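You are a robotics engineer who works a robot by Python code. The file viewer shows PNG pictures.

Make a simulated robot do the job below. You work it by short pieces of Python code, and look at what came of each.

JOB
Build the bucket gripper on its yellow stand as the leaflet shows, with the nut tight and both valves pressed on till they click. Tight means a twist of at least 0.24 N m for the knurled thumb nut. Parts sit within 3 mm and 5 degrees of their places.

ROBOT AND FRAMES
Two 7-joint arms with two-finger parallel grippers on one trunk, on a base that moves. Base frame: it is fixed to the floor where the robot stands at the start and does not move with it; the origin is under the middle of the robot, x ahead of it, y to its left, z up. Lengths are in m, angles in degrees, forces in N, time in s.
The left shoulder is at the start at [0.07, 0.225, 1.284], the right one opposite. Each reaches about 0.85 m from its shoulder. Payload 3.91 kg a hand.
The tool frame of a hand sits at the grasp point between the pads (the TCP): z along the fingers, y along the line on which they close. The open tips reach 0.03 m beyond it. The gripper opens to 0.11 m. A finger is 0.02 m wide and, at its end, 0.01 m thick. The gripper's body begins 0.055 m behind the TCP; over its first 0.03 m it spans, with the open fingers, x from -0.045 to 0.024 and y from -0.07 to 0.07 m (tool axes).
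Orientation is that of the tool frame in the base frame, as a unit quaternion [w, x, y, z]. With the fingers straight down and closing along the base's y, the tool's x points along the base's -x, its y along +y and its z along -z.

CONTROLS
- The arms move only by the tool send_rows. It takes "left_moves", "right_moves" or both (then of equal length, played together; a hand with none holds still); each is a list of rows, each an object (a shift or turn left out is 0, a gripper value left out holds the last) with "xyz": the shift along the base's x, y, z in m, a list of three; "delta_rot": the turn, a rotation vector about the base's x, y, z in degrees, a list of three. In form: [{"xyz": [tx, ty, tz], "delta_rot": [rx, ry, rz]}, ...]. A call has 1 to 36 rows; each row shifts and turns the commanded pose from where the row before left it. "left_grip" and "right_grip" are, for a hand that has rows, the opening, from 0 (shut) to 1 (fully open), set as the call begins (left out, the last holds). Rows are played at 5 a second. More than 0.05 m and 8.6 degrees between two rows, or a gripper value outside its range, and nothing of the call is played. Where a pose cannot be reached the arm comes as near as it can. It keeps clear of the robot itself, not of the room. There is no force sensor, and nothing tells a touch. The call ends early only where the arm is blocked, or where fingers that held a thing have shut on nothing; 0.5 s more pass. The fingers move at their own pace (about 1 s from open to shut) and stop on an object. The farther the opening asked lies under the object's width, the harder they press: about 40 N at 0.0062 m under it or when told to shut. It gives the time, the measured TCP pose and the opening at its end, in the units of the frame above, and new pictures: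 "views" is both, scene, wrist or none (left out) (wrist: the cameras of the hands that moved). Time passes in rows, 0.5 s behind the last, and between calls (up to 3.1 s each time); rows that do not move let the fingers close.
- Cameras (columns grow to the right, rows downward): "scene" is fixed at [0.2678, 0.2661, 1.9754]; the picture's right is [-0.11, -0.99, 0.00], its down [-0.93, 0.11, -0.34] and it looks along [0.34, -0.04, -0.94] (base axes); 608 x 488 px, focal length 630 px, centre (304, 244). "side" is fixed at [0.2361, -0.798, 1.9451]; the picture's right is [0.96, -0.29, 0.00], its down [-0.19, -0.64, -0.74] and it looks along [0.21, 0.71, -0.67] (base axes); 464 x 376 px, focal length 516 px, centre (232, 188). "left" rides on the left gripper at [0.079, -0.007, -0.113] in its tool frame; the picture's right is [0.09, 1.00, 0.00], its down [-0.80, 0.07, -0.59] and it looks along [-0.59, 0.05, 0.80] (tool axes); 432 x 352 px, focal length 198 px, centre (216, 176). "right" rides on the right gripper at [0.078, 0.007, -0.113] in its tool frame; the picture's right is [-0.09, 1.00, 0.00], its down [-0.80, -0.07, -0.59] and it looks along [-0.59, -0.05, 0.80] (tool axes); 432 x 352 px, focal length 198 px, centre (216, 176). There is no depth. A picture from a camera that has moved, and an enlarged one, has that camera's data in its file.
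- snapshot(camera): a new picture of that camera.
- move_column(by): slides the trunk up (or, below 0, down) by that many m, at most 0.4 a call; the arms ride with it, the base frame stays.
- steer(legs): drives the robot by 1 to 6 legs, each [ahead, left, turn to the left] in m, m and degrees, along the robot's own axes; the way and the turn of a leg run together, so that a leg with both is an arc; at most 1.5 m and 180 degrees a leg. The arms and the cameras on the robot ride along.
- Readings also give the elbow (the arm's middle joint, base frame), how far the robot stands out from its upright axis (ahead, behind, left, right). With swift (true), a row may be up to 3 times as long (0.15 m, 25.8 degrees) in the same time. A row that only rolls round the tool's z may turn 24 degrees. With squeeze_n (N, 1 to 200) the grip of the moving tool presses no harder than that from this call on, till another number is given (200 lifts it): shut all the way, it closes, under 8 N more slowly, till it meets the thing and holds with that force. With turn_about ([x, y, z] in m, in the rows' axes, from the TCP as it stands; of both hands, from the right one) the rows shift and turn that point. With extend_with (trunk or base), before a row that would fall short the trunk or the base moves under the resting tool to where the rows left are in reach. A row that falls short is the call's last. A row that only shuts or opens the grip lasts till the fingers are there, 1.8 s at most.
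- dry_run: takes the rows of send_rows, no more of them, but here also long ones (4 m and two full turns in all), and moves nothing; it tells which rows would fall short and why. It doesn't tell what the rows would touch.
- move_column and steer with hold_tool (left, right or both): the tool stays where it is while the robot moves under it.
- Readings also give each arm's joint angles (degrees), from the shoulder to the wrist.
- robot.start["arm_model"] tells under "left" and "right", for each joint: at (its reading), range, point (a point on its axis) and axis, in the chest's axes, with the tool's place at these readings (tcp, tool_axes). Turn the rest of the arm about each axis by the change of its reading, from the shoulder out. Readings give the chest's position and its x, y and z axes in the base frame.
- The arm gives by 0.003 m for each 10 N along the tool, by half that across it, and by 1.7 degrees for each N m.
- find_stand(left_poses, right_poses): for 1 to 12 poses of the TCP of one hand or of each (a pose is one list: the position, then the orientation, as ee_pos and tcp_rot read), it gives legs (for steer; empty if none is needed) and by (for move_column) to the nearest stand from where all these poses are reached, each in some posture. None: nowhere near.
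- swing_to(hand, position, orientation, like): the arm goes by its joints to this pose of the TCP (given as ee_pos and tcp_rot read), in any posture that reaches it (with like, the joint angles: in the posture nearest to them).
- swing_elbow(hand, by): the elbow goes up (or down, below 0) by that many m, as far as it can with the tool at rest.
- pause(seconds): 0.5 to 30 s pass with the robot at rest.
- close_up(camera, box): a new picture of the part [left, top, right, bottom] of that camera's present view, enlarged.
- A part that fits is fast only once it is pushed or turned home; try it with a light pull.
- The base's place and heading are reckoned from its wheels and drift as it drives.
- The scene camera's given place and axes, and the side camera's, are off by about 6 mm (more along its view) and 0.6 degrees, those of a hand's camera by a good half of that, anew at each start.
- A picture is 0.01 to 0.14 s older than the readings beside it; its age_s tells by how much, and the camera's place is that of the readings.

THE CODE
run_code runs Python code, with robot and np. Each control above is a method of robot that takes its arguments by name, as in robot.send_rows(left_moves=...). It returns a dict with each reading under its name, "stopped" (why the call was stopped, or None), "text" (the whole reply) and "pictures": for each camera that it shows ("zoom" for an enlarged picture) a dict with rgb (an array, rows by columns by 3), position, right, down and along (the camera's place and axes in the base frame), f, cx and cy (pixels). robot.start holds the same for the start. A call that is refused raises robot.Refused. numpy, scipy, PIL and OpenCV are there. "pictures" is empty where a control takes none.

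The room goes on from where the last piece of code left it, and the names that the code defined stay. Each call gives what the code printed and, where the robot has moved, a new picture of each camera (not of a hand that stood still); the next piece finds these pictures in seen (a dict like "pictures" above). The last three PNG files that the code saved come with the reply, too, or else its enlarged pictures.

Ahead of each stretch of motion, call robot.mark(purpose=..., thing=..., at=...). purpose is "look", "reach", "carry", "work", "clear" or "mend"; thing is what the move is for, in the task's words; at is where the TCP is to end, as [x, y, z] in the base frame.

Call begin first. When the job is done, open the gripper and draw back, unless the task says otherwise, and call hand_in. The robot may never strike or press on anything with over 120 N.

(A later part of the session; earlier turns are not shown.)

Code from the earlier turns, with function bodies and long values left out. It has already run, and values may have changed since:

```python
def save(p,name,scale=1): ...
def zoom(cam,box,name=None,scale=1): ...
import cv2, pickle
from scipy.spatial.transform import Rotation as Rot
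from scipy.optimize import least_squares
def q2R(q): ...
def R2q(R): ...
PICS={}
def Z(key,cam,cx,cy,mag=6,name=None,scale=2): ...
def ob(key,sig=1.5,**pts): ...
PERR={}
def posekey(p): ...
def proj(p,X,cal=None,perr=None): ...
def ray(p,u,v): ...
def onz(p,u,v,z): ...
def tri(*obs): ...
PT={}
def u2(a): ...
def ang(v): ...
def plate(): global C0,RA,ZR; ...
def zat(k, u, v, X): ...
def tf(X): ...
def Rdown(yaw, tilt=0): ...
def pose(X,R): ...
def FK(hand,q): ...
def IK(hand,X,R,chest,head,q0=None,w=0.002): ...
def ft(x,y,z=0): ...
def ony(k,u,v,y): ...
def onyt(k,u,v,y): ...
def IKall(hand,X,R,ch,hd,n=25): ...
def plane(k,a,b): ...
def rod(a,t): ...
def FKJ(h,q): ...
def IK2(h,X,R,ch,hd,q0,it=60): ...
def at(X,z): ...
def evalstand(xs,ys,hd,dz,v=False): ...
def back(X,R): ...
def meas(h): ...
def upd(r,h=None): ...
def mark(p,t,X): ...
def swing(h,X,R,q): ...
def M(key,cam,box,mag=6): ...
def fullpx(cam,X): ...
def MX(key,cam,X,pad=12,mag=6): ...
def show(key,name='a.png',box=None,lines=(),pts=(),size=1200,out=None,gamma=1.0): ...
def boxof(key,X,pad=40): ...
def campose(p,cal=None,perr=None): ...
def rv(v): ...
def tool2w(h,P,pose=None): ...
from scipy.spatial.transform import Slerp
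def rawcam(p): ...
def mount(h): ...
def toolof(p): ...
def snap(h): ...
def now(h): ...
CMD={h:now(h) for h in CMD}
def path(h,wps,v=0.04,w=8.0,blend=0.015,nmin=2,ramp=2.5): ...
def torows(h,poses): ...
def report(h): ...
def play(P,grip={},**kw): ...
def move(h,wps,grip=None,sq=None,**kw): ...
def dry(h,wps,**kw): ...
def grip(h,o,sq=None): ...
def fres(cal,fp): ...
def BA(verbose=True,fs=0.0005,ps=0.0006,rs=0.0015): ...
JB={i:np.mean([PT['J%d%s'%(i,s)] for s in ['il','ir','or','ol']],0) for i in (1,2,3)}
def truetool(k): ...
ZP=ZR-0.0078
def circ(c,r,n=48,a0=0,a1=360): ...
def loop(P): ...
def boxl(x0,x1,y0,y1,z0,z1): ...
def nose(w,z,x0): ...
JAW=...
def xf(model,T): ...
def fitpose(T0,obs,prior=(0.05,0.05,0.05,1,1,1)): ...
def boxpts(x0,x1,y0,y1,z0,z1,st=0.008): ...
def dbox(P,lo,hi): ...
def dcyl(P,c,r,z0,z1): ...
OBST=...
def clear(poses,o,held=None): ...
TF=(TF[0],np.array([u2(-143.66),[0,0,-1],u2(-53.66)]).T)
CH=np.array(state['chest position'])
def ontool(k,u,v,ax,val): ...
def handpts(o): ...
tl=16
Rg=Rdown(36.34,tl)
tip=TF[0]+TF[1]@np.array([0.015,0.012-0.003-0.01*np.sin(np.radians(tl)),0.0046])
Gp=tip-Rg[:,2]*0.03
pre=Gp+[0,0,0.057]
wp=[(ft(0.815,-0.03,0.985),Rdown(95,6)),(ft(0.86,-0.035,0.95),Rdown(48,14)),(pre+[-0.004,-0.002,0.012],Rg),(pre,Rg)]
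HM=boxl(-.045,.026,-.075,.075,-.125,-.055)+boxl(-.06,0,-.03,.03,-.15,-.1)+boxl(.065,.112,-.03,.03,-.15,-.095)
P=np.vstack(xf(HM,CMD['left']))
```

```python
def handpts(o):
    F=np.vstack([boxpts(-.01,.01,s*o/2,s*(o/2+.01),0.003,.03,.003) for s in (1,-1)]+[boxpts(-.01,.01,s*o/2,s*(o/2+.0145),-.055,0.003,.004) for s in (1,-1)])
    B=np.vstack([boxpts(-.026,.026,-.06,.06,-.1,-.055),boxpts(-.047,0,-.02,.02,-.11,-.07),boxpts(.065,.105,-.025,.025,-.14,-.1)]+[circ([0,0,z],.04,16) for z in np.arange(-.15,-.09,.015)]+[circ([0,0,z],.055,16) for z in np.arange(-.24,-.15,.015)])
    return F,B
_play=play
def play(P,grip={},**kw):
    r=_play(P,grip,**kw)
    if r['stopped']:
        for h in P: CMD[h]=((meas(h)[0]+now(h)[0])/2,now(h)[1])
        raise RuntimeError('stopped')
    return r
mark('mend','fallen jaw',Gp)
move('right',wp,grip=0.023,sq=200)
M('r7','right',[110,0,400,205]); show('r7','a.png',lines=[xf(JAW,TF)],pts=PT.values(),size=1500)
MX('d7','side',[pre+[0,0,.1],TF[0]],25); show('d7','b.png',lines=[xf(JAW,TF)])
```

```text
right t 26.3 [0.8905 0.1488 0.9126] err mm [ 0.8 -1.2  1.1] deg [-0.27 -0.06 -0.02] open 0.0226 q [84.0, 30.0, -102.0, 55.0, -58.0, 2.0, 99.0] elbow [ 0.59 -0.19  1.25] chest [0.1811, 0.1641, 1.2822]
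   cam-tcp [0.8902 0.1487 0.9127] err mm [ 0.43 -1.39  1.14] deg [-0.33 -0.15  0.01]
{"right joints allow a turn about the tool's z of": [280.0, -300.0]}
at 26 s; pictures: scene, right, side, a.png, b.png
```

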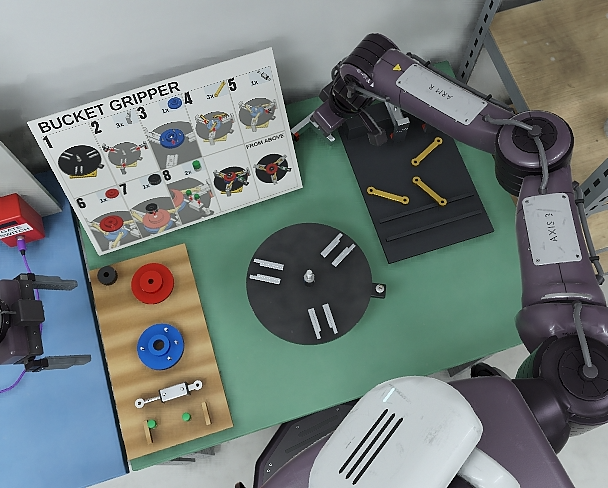

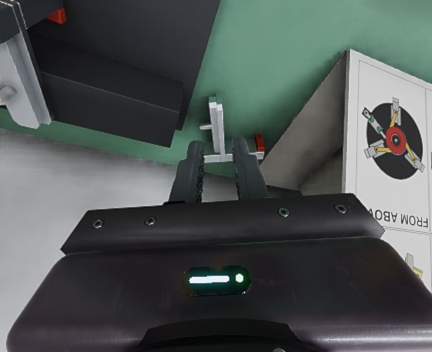

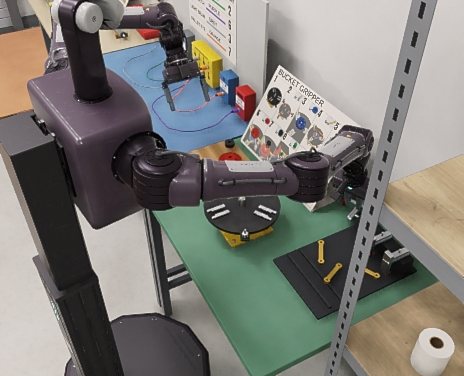

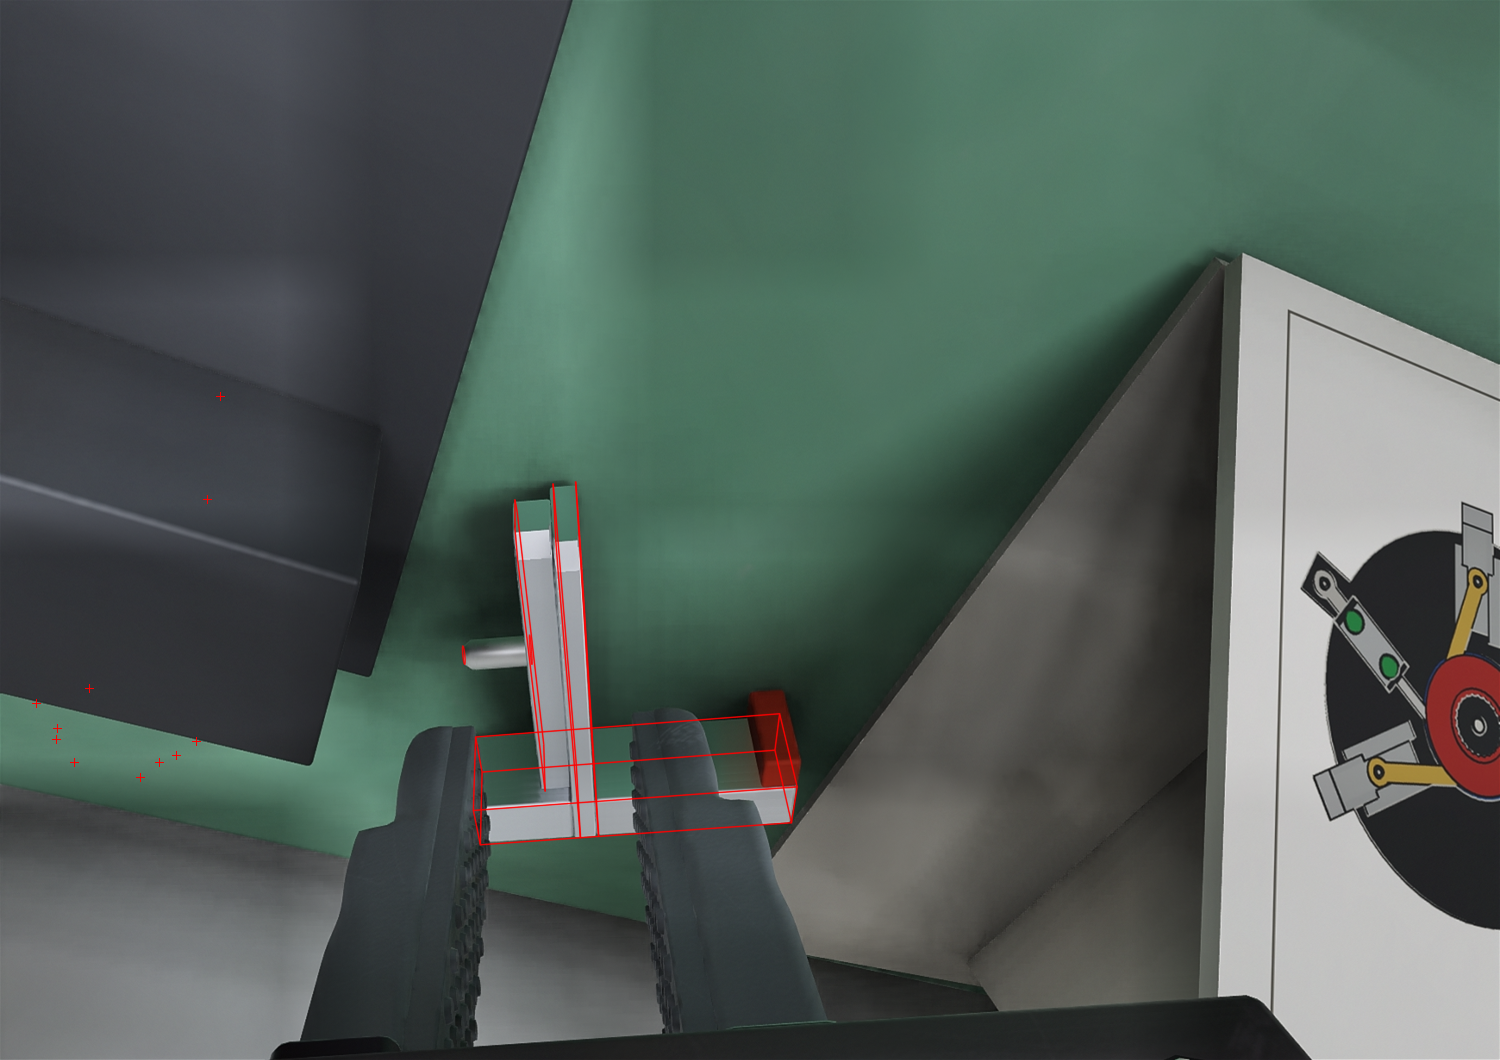

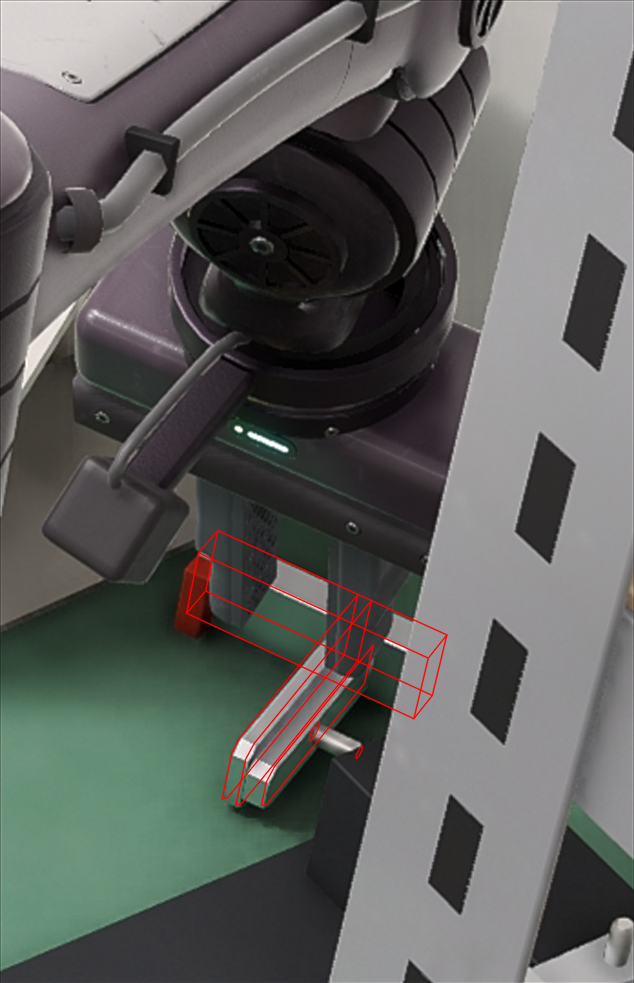

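```python
CMD['right']=(CMD['right'][0]+[0.0005,-0.0011,0.0007],CMD['right'][1])
mark('mend','fallen jaw',Gp)
move('right',[(Gp,Rg)],v=0.02)
grip('right',0)
M('r8','right',[130,0,330,205]); show('r8','a.png',lines=[xf(JAW,TF)],size=1000)
inh=(Rg.T@(TF[0]-Gp),Rg.T@TF[1]); phi=-35
Rj=rod([0,0,1],np.radians(phi)); Xj=ft(.70,.2,1.02)+Rj@[0.039,0,0]
Rr=Rj@inh[1].T; Xr=Xj-Rr@inh[0]
def slerp(A,B,s): return Slerp([0,1],Rot.from_matrix([A,B]))([s]).as_matrix()[0]
JP=np.vstack([boxpts(-.045,-.033,-.012,.012,-.044,.0274,.004),boxpts(-.045,.03,-.012,.012,0,.0113,.004),[[0,0,.025],[-.026,0,-.044]]])
wp=[(Gp+[-0.004,-0.001,0.075],Rg),(ft(0.82,-0.01,0.99),slerp(Rg,Rr,0.15)),(ft(0.75,0.08,1.025),slerp(Rg,Rr,0.6)),(Xr,Rr)]
clear(path('right',wp,v=0.01,w=2,blend=0.015),0.011,JP@inh[1].T+inh[0])
r=dry('right',wp,v=0.03,w=6)
XL=ft(.70,.2,1.02+0.0274+0.055); RL_=Rdown(phi+180)
wl=[(ft(.66,.36,1.10),slerp(CMD['left'][1],RL_,0.6)),(XL,RL_)]
r=dry('left',wl)
clear(path('left',wl),0.11)
```

```text
right t 27.7 [0.8902 0.1489 0.8552] err mm [ 0.5 -1.1  0.7] deg [-0.4  -0.12  0.22] open 0.0226 q [78.0, 26.0, -105.0, 47.0, -52.0, 3.0, 97.0] elbow [ 0.59 -0.17  1.22] chest [0.1818, 0.1644, 1.2842]
   cam-tcp [0.8888 0.1498 0.8566] err mm [-0.91 -0.28  2.01] deg [-0.31 -0.12 -0.  ]
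{"right joints allow a turn about the tool's z of": [330.0, -300.0]}
right t 28.4 [0.8889 0.1506 0.8555] err mm [-0.8  0.6  1. ] deg [-0.41  0.01 -0.03] open 0.0111 q [78.0, 26.0, -105.0, 47.0, -52.0, 3.0, 97.0] elbow [ 0.59 -0.16  1.22] chest [0.1818, 0.1644, 1.2842]
   cam-tcp [0.8871 0.1496 0.8544] err mm [-2.65 -0.47 -0.1 ] deg [-0.4  -0.04  0.02]
{"right joints allow a turn about the tool's z of": [330.0, -300.0]}
fingers {'leaflet': 59, 'rack': 11, 'J2': 95, 'J3': 165, 'table': 5, 'wall': 95, 'shelf': 318, 'plate': 92, 'stud': 90, 'anchor': 168}
body {'leaflet': 30, 'rack': 30, 'J2': 52, 'J3': 121, 'table': 83, 'wall': 84, 'shelf': 260, 'plate': 52, 'stud': 52, 'anchor': 63}
held {'leaflet': 2, 'rack': 26, 'J2': 114, 'J3': 184, 'table': 2, 'wall': 47, 'shelf': 338, 'plate': 63, 'stud': 109, 'anchor': 221}
27 rows: every row is in reach
20 rows: every row is in reach
fingers {'leaflet': 169, 'rack': 370, 'J2': 395, 'J3': 450, 'table': 201, 'wall': 263, 'shelf': 517, 'plate': 159, 'stud': 124, 'anchor': 222}
body {'leaflet': 178, 'rack': 395, 'J2': 409, 'J3': 456, 'table': 248, 'wall': 215, 'shelf': 479, 'plate': 244, 'stud': 205, 'anchor': 285}
at 28 s; pictures: scene, right, side, a.png
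```

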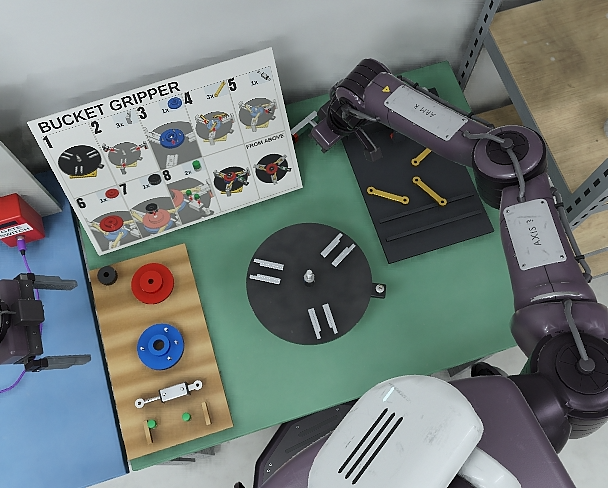

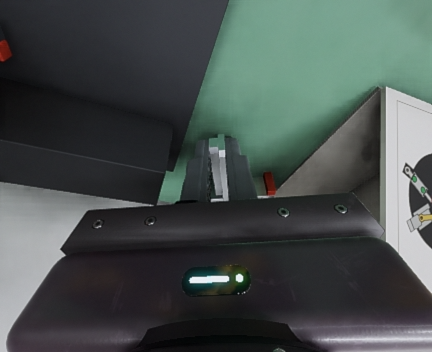

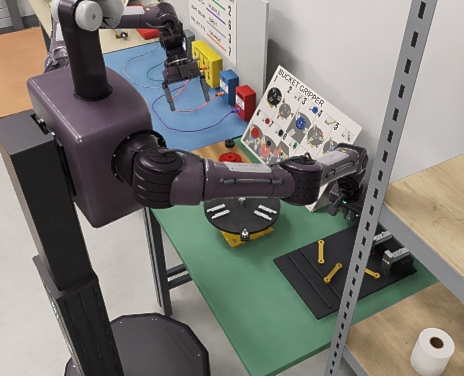

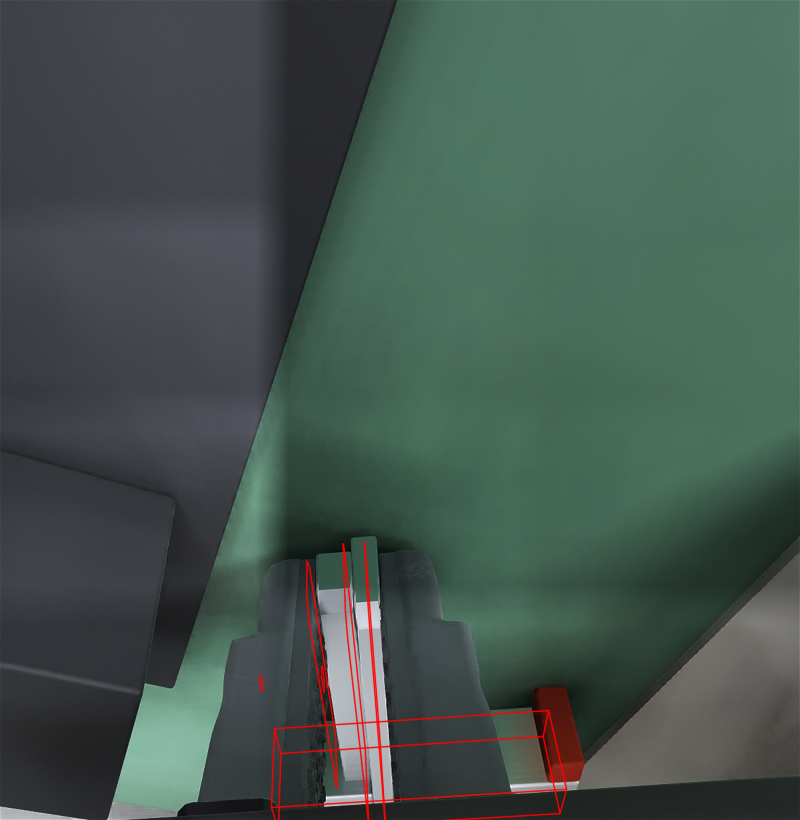

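```python
from scipy.spatial import cKDTree
wp=[(Gp+ft(-0.004,-0.003,0.07),Rg),(ft(0.83,-0.045,0.97),slerp(Rg,Rr,0.15)),(ft(0.745,0.05,1.015),slerp(Rg,Rr,0.6)),(Xr,Rr)]
PR=path('right',wp,v=0.03,w=6); held=JP@inh[1].T+inh[0]
clear(PR,0.011,held)
PL=path('left',wl,w=6); print(len(PR),len(PL))
PL=[CMD['left']]*max(0,len(PR)-len(PL))+PL
def mutual(PL,PR,ol,orr,hl=None,hr=None):
    A=np.vstack(list(handpts(ol))+([hl] if hl is not None else [])); B=np.vstack(list(handpts(orr))+([hr] if hr is not None else [])); out=[]
    for i in range(max(len(PL),len(PR))):
        a=PL[min(i,len(PL)-1)]; b=PR[min(i,len(PR)-1)]
        out.append(cKDTree(A@a[1].T+a[0]).query(B@b[1].T+b[0])[0].min())
    return (np.array(out)*1000).round(0)
d=mutual(PL,PR,0.045,0.011,None,held); print(d)
r=robot.dry_run(left_moves=torows('left',PL),right_moves=torows('right',PR+[PR[-1]]*(len(PL)-len(PR)))); print(r['text'])
if d.min()>18 and 'every row is in reach' in r['text'] and min(OBST['leaflet'](held@R.T+X) for X,R in PR)>0.007:
    mark('mend','fallen jaw',Xr)
    play({'right':PR,'left':PL},{'left':0.045})
    Tj=(CMD['right'][0]+CMD['right'][1]@inh[0],CMD['right'][1]@inh[1])
    M('l9','left',[100,0,340,205]); show('l9','a.png',lines=[xf(JAW,Tj)])
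    MX('d9','side',np.vstack(xf(JAW,Tj)),15); show('d9','b.png',lines=[xf(JAW,Tj)],size=800)
    MX('s9','scene',np.vstack(xf(JAW,Tj)),15); show('s9','c.png',lines=[xf(JAW,Tj)],size=800)
```

```text
fingers {'leaflet': 71, 'rack': 11, 'J2': 95, 'J3': 165, 'table': 11, 'wall': 96, 'shelf': 300, 'plate': 86, 'stud': 90, 'anchor': 154}
body {'leaflet': 30, 'rack': 36, 'J2': 52, 'J3': 122, 'table': 89, 'wall': 84, 'shelf': 226, 'plate': 50, 'stud': 56, 'anchor': 63}
held {'leaflet': 25, 'rack': 24, 'J2': 101, 'J3': 169, 'table': 8, 'wall': 47, 'shelf': 320, 'plate': 63, 'stud': 103, 'anchor': 205}
27 26
[502. 497. 487. 471. 454. 439. 423. 403. 383. 362. 339. 316. 293. 269. 248. 228. 205. 181. 158. 134. 109.  83.  58.  37.  24.  26.  27.]
every row is in reach
right t 35.0 [0.6855 0.2765 1.0246] err mm [-0.7 -0.9  0. ] deg [ 0.17  0.05 -0.14] open 0.011 q [72.0, 53.0, -122.0, 107.0, 42.0, 4.0, -23.0] elbow [ 0.51 -0.29  1.21] chest [0.1807, 0.1619, 1.2828]
   cam-tcp [0.6871 0.2763 1.0236] err mm [ 0.9  -1.05 -0.98] deg [ 0.09  0.02 -0.14]
left t 35.0 [0.6491 0.332  1.1012] err mm [ 1.   0.4 -1.2] deg [-0.18 -0.18 -0.38] open 0.0445 q [124.0, 6.0, -121.0, 88.0, -64.0, 35.0, -64.0] elbow [0.49 0.41 1.44] chest [0.1807, 0.1619, 1.2828]
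   cam-tcp [0.6481 0.3309 1.1027] err mm [ 0.04 -0.72  0.3 ] deg [-0.06 -0.05 -0.26]
{"left joints allow a turn about the tool's z of": [130.0, -240.0], "right joints allow a turn about the tool's z of": [210.0, -160.0]}
at 35 s; pictures: scene, right, left, side, a.png, b.png, c.png
```

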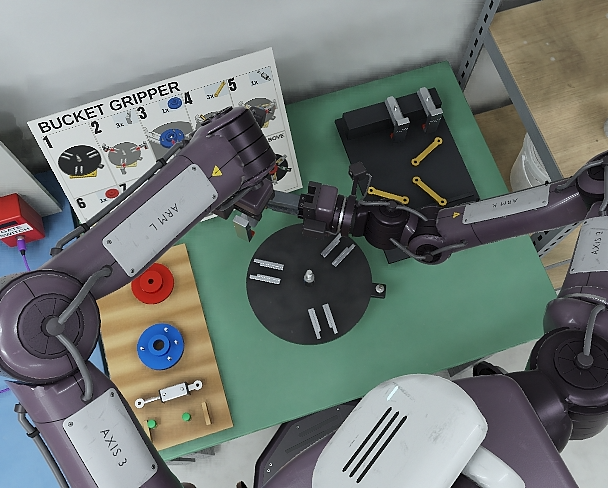

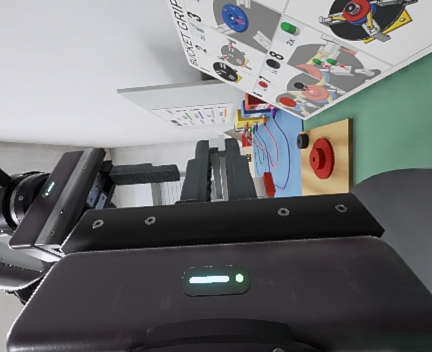

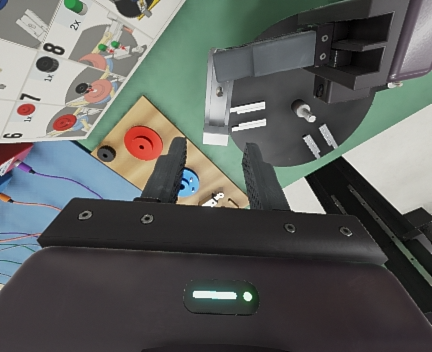

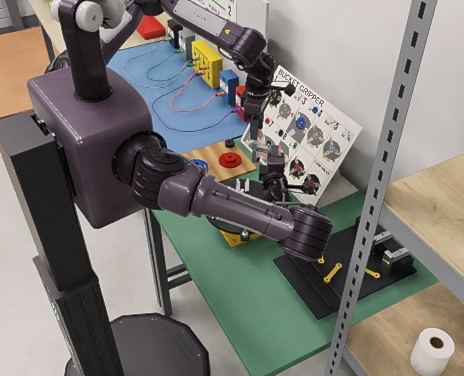

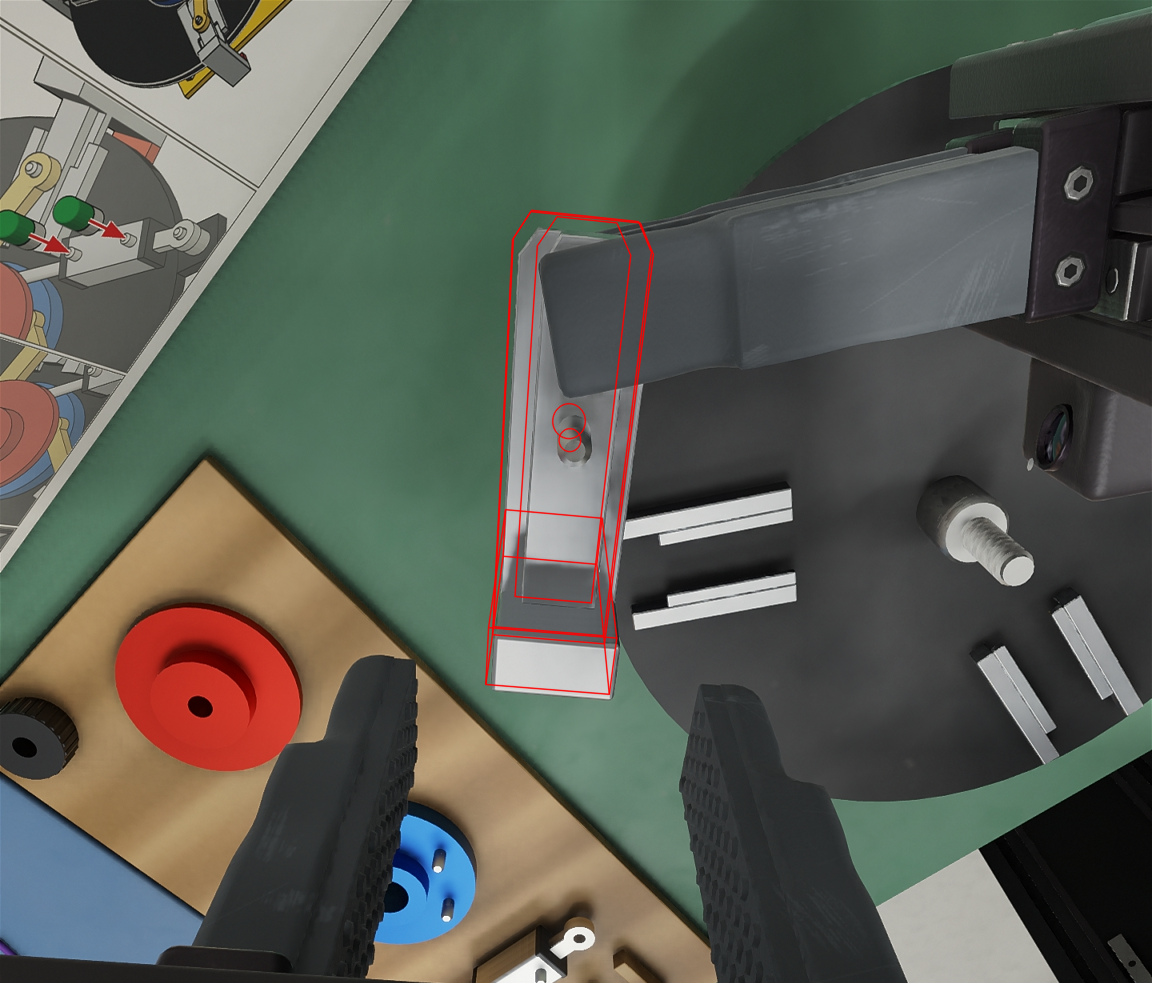

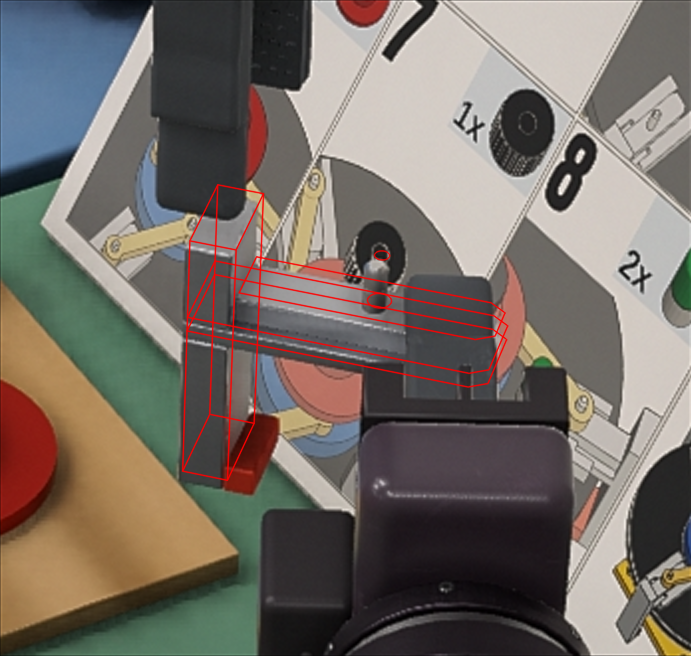

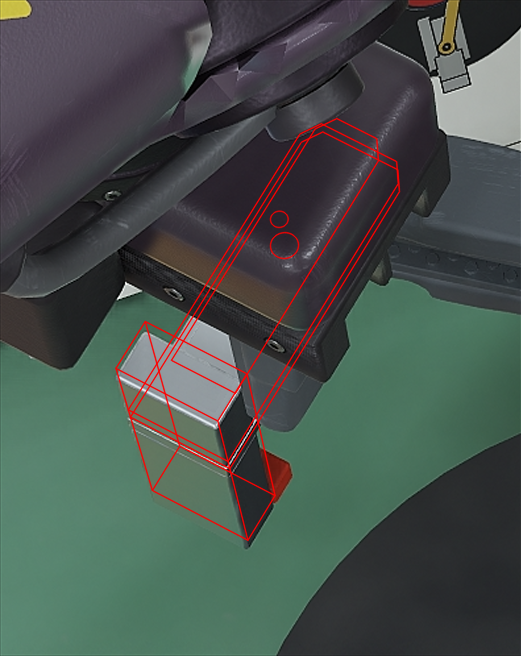

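```python
from scipy.ndimage import map_coordinates
def segs(poly,step=0.002,trim=0.0012):
    # poly counter-clockwise seen from +z: returns points, tangents, outward normals
    P=[];T=[]
    for a,b in zip(poly,poly[1:]):
        L=np.linalg.norm(b-a); t=(b-a)/L; n=max(1,int((L-2*trim)/step)+1)
        for s in (np.linspace(trim,L-trim,n) if n>1 else [L/2]): P.append(a+t*s);T.append(t)
    P=np.array(P);T=np.array(T); return P,T,np.cross(T,[0,0,1])
def cat(L): return tuple(np.vstack(x) for x in zip(*L))
def csegs(c,r,n=48,a0=0,a1=360):
    t=np.radians(np.linspace(a0,a1,n,endpoint=False)); N=np.c_[np.cos(t),np.sin(t),0*t]; return np.asarray(c,float)+r*N,np.cross([0,0,1],N),N
def exf(E,T): return E[0]@T[1].T+T[0],E[1]@T[1].T,E[2]@T[1].T
def Rz(a): return rod([0,0,1],np.radians(a))
RD=dict(r0=49.9,r1=91.5,r2=103.5,w0=8.2,w1=12.45,w2=18.3)
def railpolys(which='ABC'):
    d=RD; out=[]
    p=np.array([[d['r0'],d['w0'],0],[d['r1'],d['w0'],0],[d['r1'],d['w1'],0],[d['r2'],d['w1'],0],[d['r2'],d['w2'],0],[d['r0'],d['w2'],0]])/1000
    for a in which:
        for q in (p,(p*[1,-1,1])[::-1]): out.append(loop(q)@Rz(RA[a]).T+C0)
    return out
def chan(p,mode):
    k='_ch'+mode
    if k not in p or p[k].shape!=p['rgb'].shape[:2]:
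        im=p['rgb'].astype(np.float32)
        p[k]=cv2.GaussianBlur({'g':im.mean(2),'y':(im[...,0]+im[...,1])/2-im[...,2],'R':im[...,0],'B':im[...,2],'G':im[...,1],'gr':im[...,1]-im[...,0],'b':im[...,2]-im[...,0],'r':im[...,0]-im[...,1]}[mode],(0,0),0.7)
    return p[k]
def findedges(p,E,L,mode='g',pol=-1,thr=6):
    P,T,N=E; s=p['scale']; uv=proj(p,P)/s; t=proj(p,P+T*1e-4)/s-uv; t/=np.linalg.norm(t,axis=1)[:,None]; n=np.c_[t[:,1],-t[:,0]]
    n*=np.sign(((proj(p,P+N*1e-4)/s-uv)*n).sum(1))[:,None]
    d=np.arange(-L-1,L+1.01,0.5); im=chan(p,mode)
    Q=uv[:,None,None]+n[:,None,None]*d[None,:,None,None]+t[:,None,None]*np.array([-1.5,0,1.5])[None,None,:,None]-0.5
    pr=map_coordinates(im,[Q[...,1],Q[...,0]],order=1,mode='nearest').mean(2)
    g=np.gradient(pr,0.5,axis=1); g=np.abs(g) if pol==0 else g*pol
    i=g[:,2:-2].argmax(1)+2; r=np.arange(len(i)); a,b,c=g[r,i-2],g[r,i],g[r,i+2]
    off=d[i]+np.clip(0.5*(a-c)/np.minimum(a-2*b+c,-1e-6),-.5,.5)
    ok=(b>thr)&(b>=a)&(b>=c)&(uv[:,0]>4)&(uv[:,1]>4)&(uv[:,0]<im.shape[1]-4)&(uv[:,1]<im.shape[0]-4)
    return ok,uv+n*off[:,None],n,off
def efit(fun,x0,prior,Ls=(14,6,3,2.5),extra=None,verbose=True):
    # fun(x) -> list of (pic, edges, mode, pol, thr); may set PERR as a side effect
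    x=np.array(x0,float)
    for L in Ls:
        Ms=[findedges(PICS[k],E,L,mo,po,th) for k,E,mo,po,th in fun(x)]; c=max(0.7,L/4)
        def res(x,raw=False):
            r=[]
            for (k,E,_,_,_),(ok,uv,n,_) in zip(fun(x),Ms):
                e=((proj(k,E[0][ok])/PICS[k]['scale']-uv[ok])*n[ok]).sum(1)
                r.append(e if raw else np.sign(e)*c*np.sqrt(np.log1p((e/c)**2))/1.5)
            if raw: return r
            if extra: r.append(extra(x))
            return np.concatenate(r+[(x-x0)/prior])
        s=least_squares(res,x,x_scale=np.minimum(prior,0.002),diff_step=None); x=s.x
    r=res(x,True); efit.sd=np.sqrt(np.diag(np.linalg.inv(s.jac.T@s.jac)))
    if verbose: print('  edges',[(int((np.abs(e)<1.5).sum()),len(m[0]),round(float(np.median(e)),2) if len(e) else None,round(float(np.median(np.abs(e))),2) if len(e) else None) for e,m in zip(r,Ms)])
    return x
def locate(key,which='ABC',pts=(),more=(),ps=0.0009,rs=0.0018,Ls=(14,6,3,2.5)):
    p=PICS[key]; campose(p); E=[segs(q) for q in railpolys(which)]
    def fun(x):
        PERR[p['_k']]=np.array(x); return [(key,e,'g',-1,12) for e in E]+[(key,)+m for m in more]
    ex=(lambda x:np.concatenate([(proj(k,X)-uv)/1.0 for k,X,uv in pts])) if pts else None
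    x=efit(fun,np.zeros(6),np.array([ps]*3+[rs]*3),Ls,extra=ex); fun(x)
    print('  located',key,(x[:3]*1000).round(2),np.degrees(x[3:]).round(2),'sd',(efit.sd[:3]*1000).round(2))
    if 'cmd' in p:
        X,R=truetool(key); print('  true-cmd mm',((X-p['cmd'][0])*1000).round(2),'deg',np.degrees(Rot.from_matrix(R@p['cmd'][1].T).as_rotvec()).round(2))
locate('l9','AC',[('l9_',PT['stud'],(1017,570)),('l9_',PT['red'],(200,706)),('l9_',PT['nut'],(24,747)),('l9_',PT['eyeB'],(579,939))])
obs=[('l9_',(0,0,25),(574,453)),('l9_',(-33.2,11.8,27.4),(495,636)),('l9_',(-33.2,-11.8,27.4),(619,645)),('l9_',(-44.8,-11.8,27.4),(613,699)),('l9_',(-44.8,11.8,27.4),(492,690)),('l9_',(25.9,11.9,4.2),(518,260)),('l9_',(30.1,9.1,4.2),(537,231)),
('s9_',(-44.8,11.8,27.4),(116,378)),('s9_',(-44.8,-11.8,27.4),(217,429)),('s9_',(-44.8,-11.8,-44),(246,549)),('d9_',(0,0,25),(377,265)),('d9_',(-44.8,-11.8,27.4),(186,249)),('d9_',(-33.2,-11.8,27.4),(232,259)),('d9_',(-44.8,-11.8,-44),(178,481))]
Tj2=fitpose(Tj,obs,(.003,.003,.003,.02,.02,.02)); print(Tj2[0]-Tj[0],np.degrees(Rot.from_matrix(Tj2[1]@Tj[1].T).as_rotvec()))
show('l9','a.png',[550,200,1440,1000],lines=[xf(JAW,Tj2),railpolys()],out='_')
```

```text
edges [(51, 58, 0.12, 0.21), (47, 58, 0.31, 0.31), (58, 58, 0.09, 0.15), (57, 58, 0.07, 0.1)]
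  located l9 [ 0.75 -0.36 -0.88] [ 0.11 -0.14  0.05] sd [0.36 0.37 0.31]
  true-cmd mm [ 1.03 -0.92 -0.67] deg [ 0.05 -0.19 -0.22]
res [ 0. -1. -1. -1.  1.  1. -1.  2. -0.  1. -0. -4. -1. -3.  0.  1.  0.  2.  1.  2. -1. -0. -2.  0. -1. -0. -2. -2.]
[-0.0013  0.0005 -0.0028] [0.1515 0.1604 0.1282]
at 35 s; pictures: a.png
```

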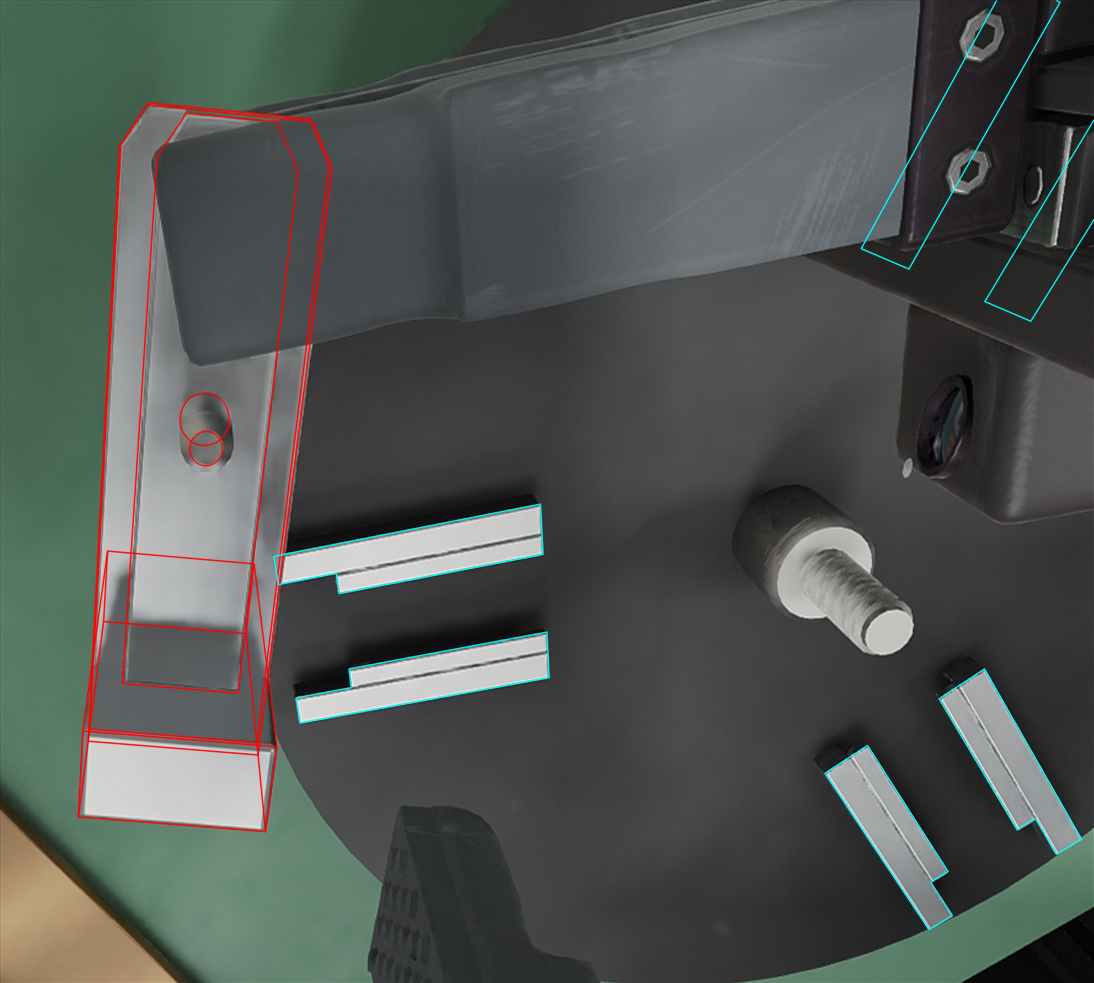

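```python
CMD['left']=truetool('l9')
GL=Tj2[0]+Tj2[1]@[-0.039,0,0.026]; RLg=Tj2[1]@Rdown(180)
mark('mend','fallen jaw',GL)
move('left',[(GL,RLg)],v=0.025)
grip('left',0)
M('l10','left',[100,0,340,205]); show('l10','a.png',lines=[xf(JAW,Tj2)],size=900)
Xr_,Rr_=CMD['right']
pre2=JB[2]+[0,0,0.05]; R2=Rdown(191.25)
wr=[(Xr_-Rr_[:,2]*0.05,Rr_),(ft(0.78,-0.02,1.03),slerp(Rr_,R2,0.4)),(pre2+[-0.005,0,0.03],R2),(pre2,R2)]
clear(path('right',wr),0.045); r=dry('right',wr)
HA=at(C0+u2(RA['A'])*0.177,ZP+0.008+0.026)
wl=[(at(HA,1.0),Rdown(90)),(HA+[0,0,0.02],Rdown(RA['A'])),(HA,Rdown(RA['A']))]
clear(path('left',wl),0.024,(JP-[-.039,0,.026])@Rdown(180)); r=dry('left',wl+[(at(C0+u2(RA['A'])*0.123,ZP+0.026),Rdown(RA['A']))])
```

```text
left t 36.3 [0.6472 0.3324 1.0433] err mm [ 0.3  0.4 -0. ] deg [-0.12  0.31  0.21] open 0.0445 q [118.0, 6.0, -123.0, 88.0, -61.0, 29.0, -62.0] elbow [0.51 0.41 1.42] chest [0.1807, 0.1617, 1.2829]
   cam-tcp [0.6457 0.3338 1.0433] err mm [-1.21  1.81 -0.07] deg [-0.05  0.34  0.21]
{"left joints allow a turn about the tool's z of": [130.0, -240.0]}
left t 38.3 [0.6462 0.3322 1.0437] err mm [-0.7  0.2  0.4] deg [0.1  0.24 0.32] open 0.0237 q [118.0, 5.0, -123.0, 88.0, -61.0, 29.0, -62.0] elbow [0.51 0.41 1.42] chest [0.1808, 0.1616, 1.2828]
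   cam-tcp [0.6445 0.3322 1.0445] err mm [-2.38  0.28  1.2 ] deg [0.19 0.42 0.23]
{"left joints allow a turn about the tool's z of": [130.0, -240.0]}
fingers {'leaflet': 120, 'rack': 51, 'J2': 22, 'J3': 32, 'table': 100, 'wall': 146, 'shelf': 175, 'plate': 75, 'stud': 80, 'anchor': 131}
body {'leaflet': 153, 'rack': 132, 'J2': 105, 'J3': 105, 'table': 145, 'wall': 51, 'shelf': 127, 'plate': 52, 'stud': 57, 'anchor': 63}
16 rows: every row is in reach
fingers {'leaflet': 120, 'rack': 345, 'J2': 387, 'J3': 448, 'table': 89, 'wall': 293, 'shelf': 550, 'plate': 56, 'stud': 111, 'anchor': 229}
body {'leaflet': 124, 'rack': 339, 'J2': 368, 'J3': 420, 'table': 174, 'wall': 232, 'shelf': 480, 'plate': 90, 'stud': 103, 'anchor': 216}
held {'leaflet': 111, 'rack': 294, 'J2': 337, 'J3': 399, 'table': 49, 'wall': 266, 'shelf': 516, 'plate': 0, 'stud': 102, 'anchor': 220}
14 rows: every row is in reach
at 38 s; pictures: scene, left, side, a.png
```

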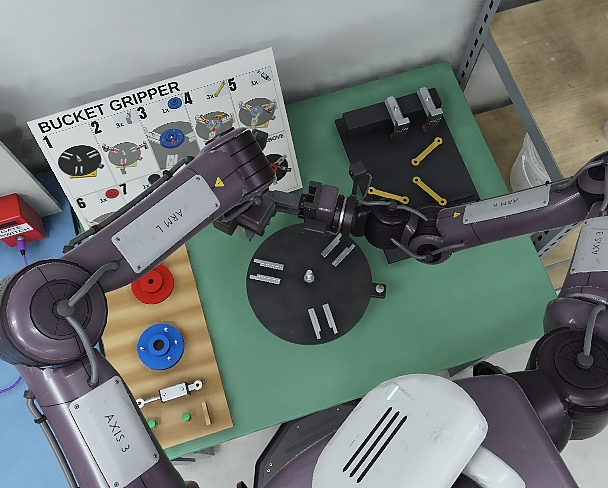

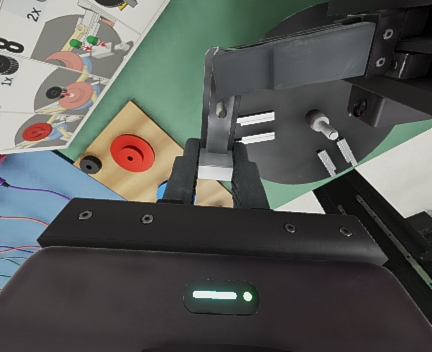

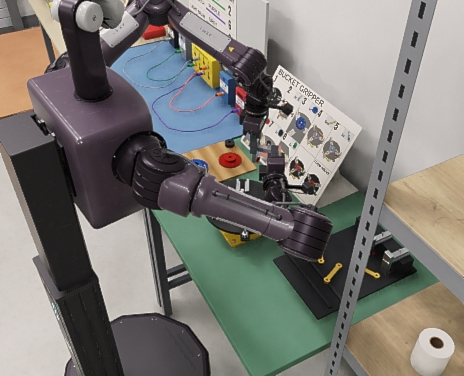

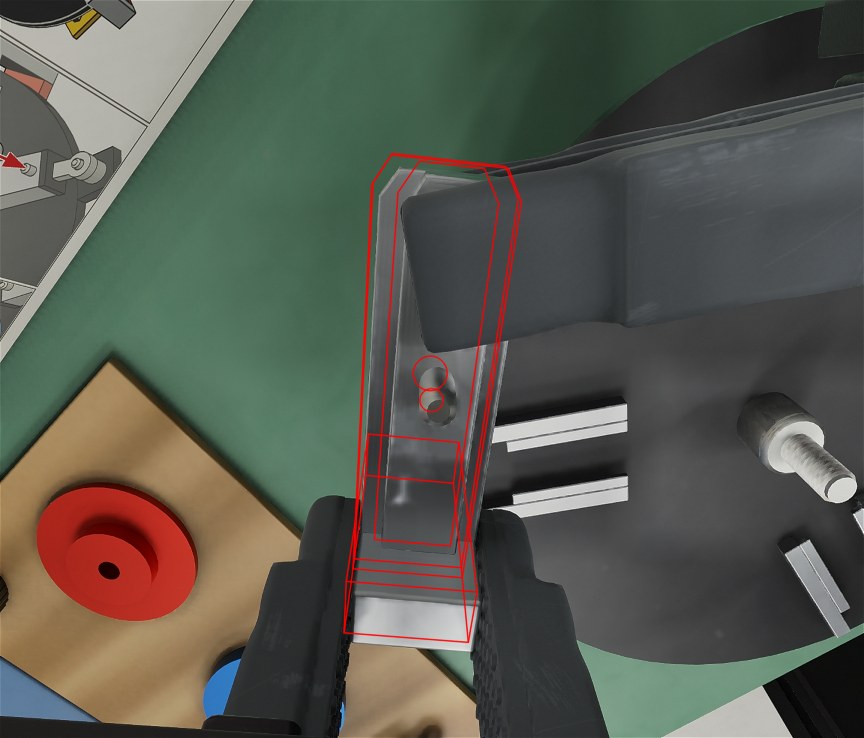

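```python
PR=path('right',wr); PL=[CMD['left']]*4+path('left',wl,v=0.03,w=7)
d=mutual(PL,PR,0.024,0.045,(JP-[-.039,0,.026])@Rdown(180)); print(d)
mark('clear','fallen jaw',Xr_-Rr_[:,2]*0.05)
grip('right',0.045)
mark('carry','first jaw',HA)
play({'right':PR,'left':PL})
Tj=(HA+Rz(RA['A']+180)@[0.039,0,-0.026],Rz(RA['A']+180))
M('l11','left',[100,0,340,205]); show('l11','a.png',lines=[xf(JAW,Tj),railpolys('A')])
P=np.vstack(xf(JAW,Tj)+railpolys('A'))
MX('d11','side',P,8); show('d11','b.png',lines=[xf(JAW,Tj)],size=900)
MX('s11','scene',P,8); show('s11','c.png',lines=[xf(JAW,Tj)],size=1000)
```

```text
[ 13.  21.  39.  54.  77. 105. 133. 154. 178. 199. 219. 244. 270. 291. 303. 312. 314. 315.]
right t 39.3 [0.6854 0.2782 1.0242] err mm [-0.8  0.8 -0.4] deg [ 0.25  0.04 -0.12] open 0.0448 q [72.0, 53.0, -122.0, 107.0, 42.0, 4.0, -23.0] elbow [ 0.51 -0.29  1.21] chest [0.1808, 0.1616, 1.2828]
   cam-tcp [0.6871 0.2775 1.0251] err mm [0.93 0.1  0.48] deg [ 0.29  0.17 -0.1 ]
{"right joints allow a turn about the tool's z of": [210.0, -160.0]}
right t 43.9 [0.8789 0.0089 0.9489] err mm [ 0.6 -1.2 -0.9] deg [ 0.47 -0.07 -0.34] open 0.0448 q [97.0, 33.0, -127.0, 51.0, -66.0, 25.0, -60.0] elbow [ 0.58 -0.2   1.31] chest [0.1823, 0.1637, 1.2838]
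   cam-tcp [0.8791 0.0101 0.9491] err mm [ 0.78 -0.01 -0.76] deg [ 0.44 -0.07 -0.35]
left t 43.9 [0.632  0.3972 0.9389] err mm [-0.3 -0.2  0.1] deg [0.15 0.39 0.27] open 0.0237 q [107.0, 13.0, -130.0, 88.0, -54.0, 17.0, -142.0] elbow [0.52 0.45 1.36] chest [0.1823, 0.1637, 1.2838]
   cam-tcp [0.6317 0.397  0.9388] err mm [-0.64 -0.36 -0.01] deg [0.25 0.45 0.37]
{"left joints allow a turn about the tool's z of": [40.0, -330.0], "right joints allow a turn about the tool's z of": [250.0, -120.0]}
at 44 s; pictures: scene, right, left, side, a.png, b.png, c.png
```

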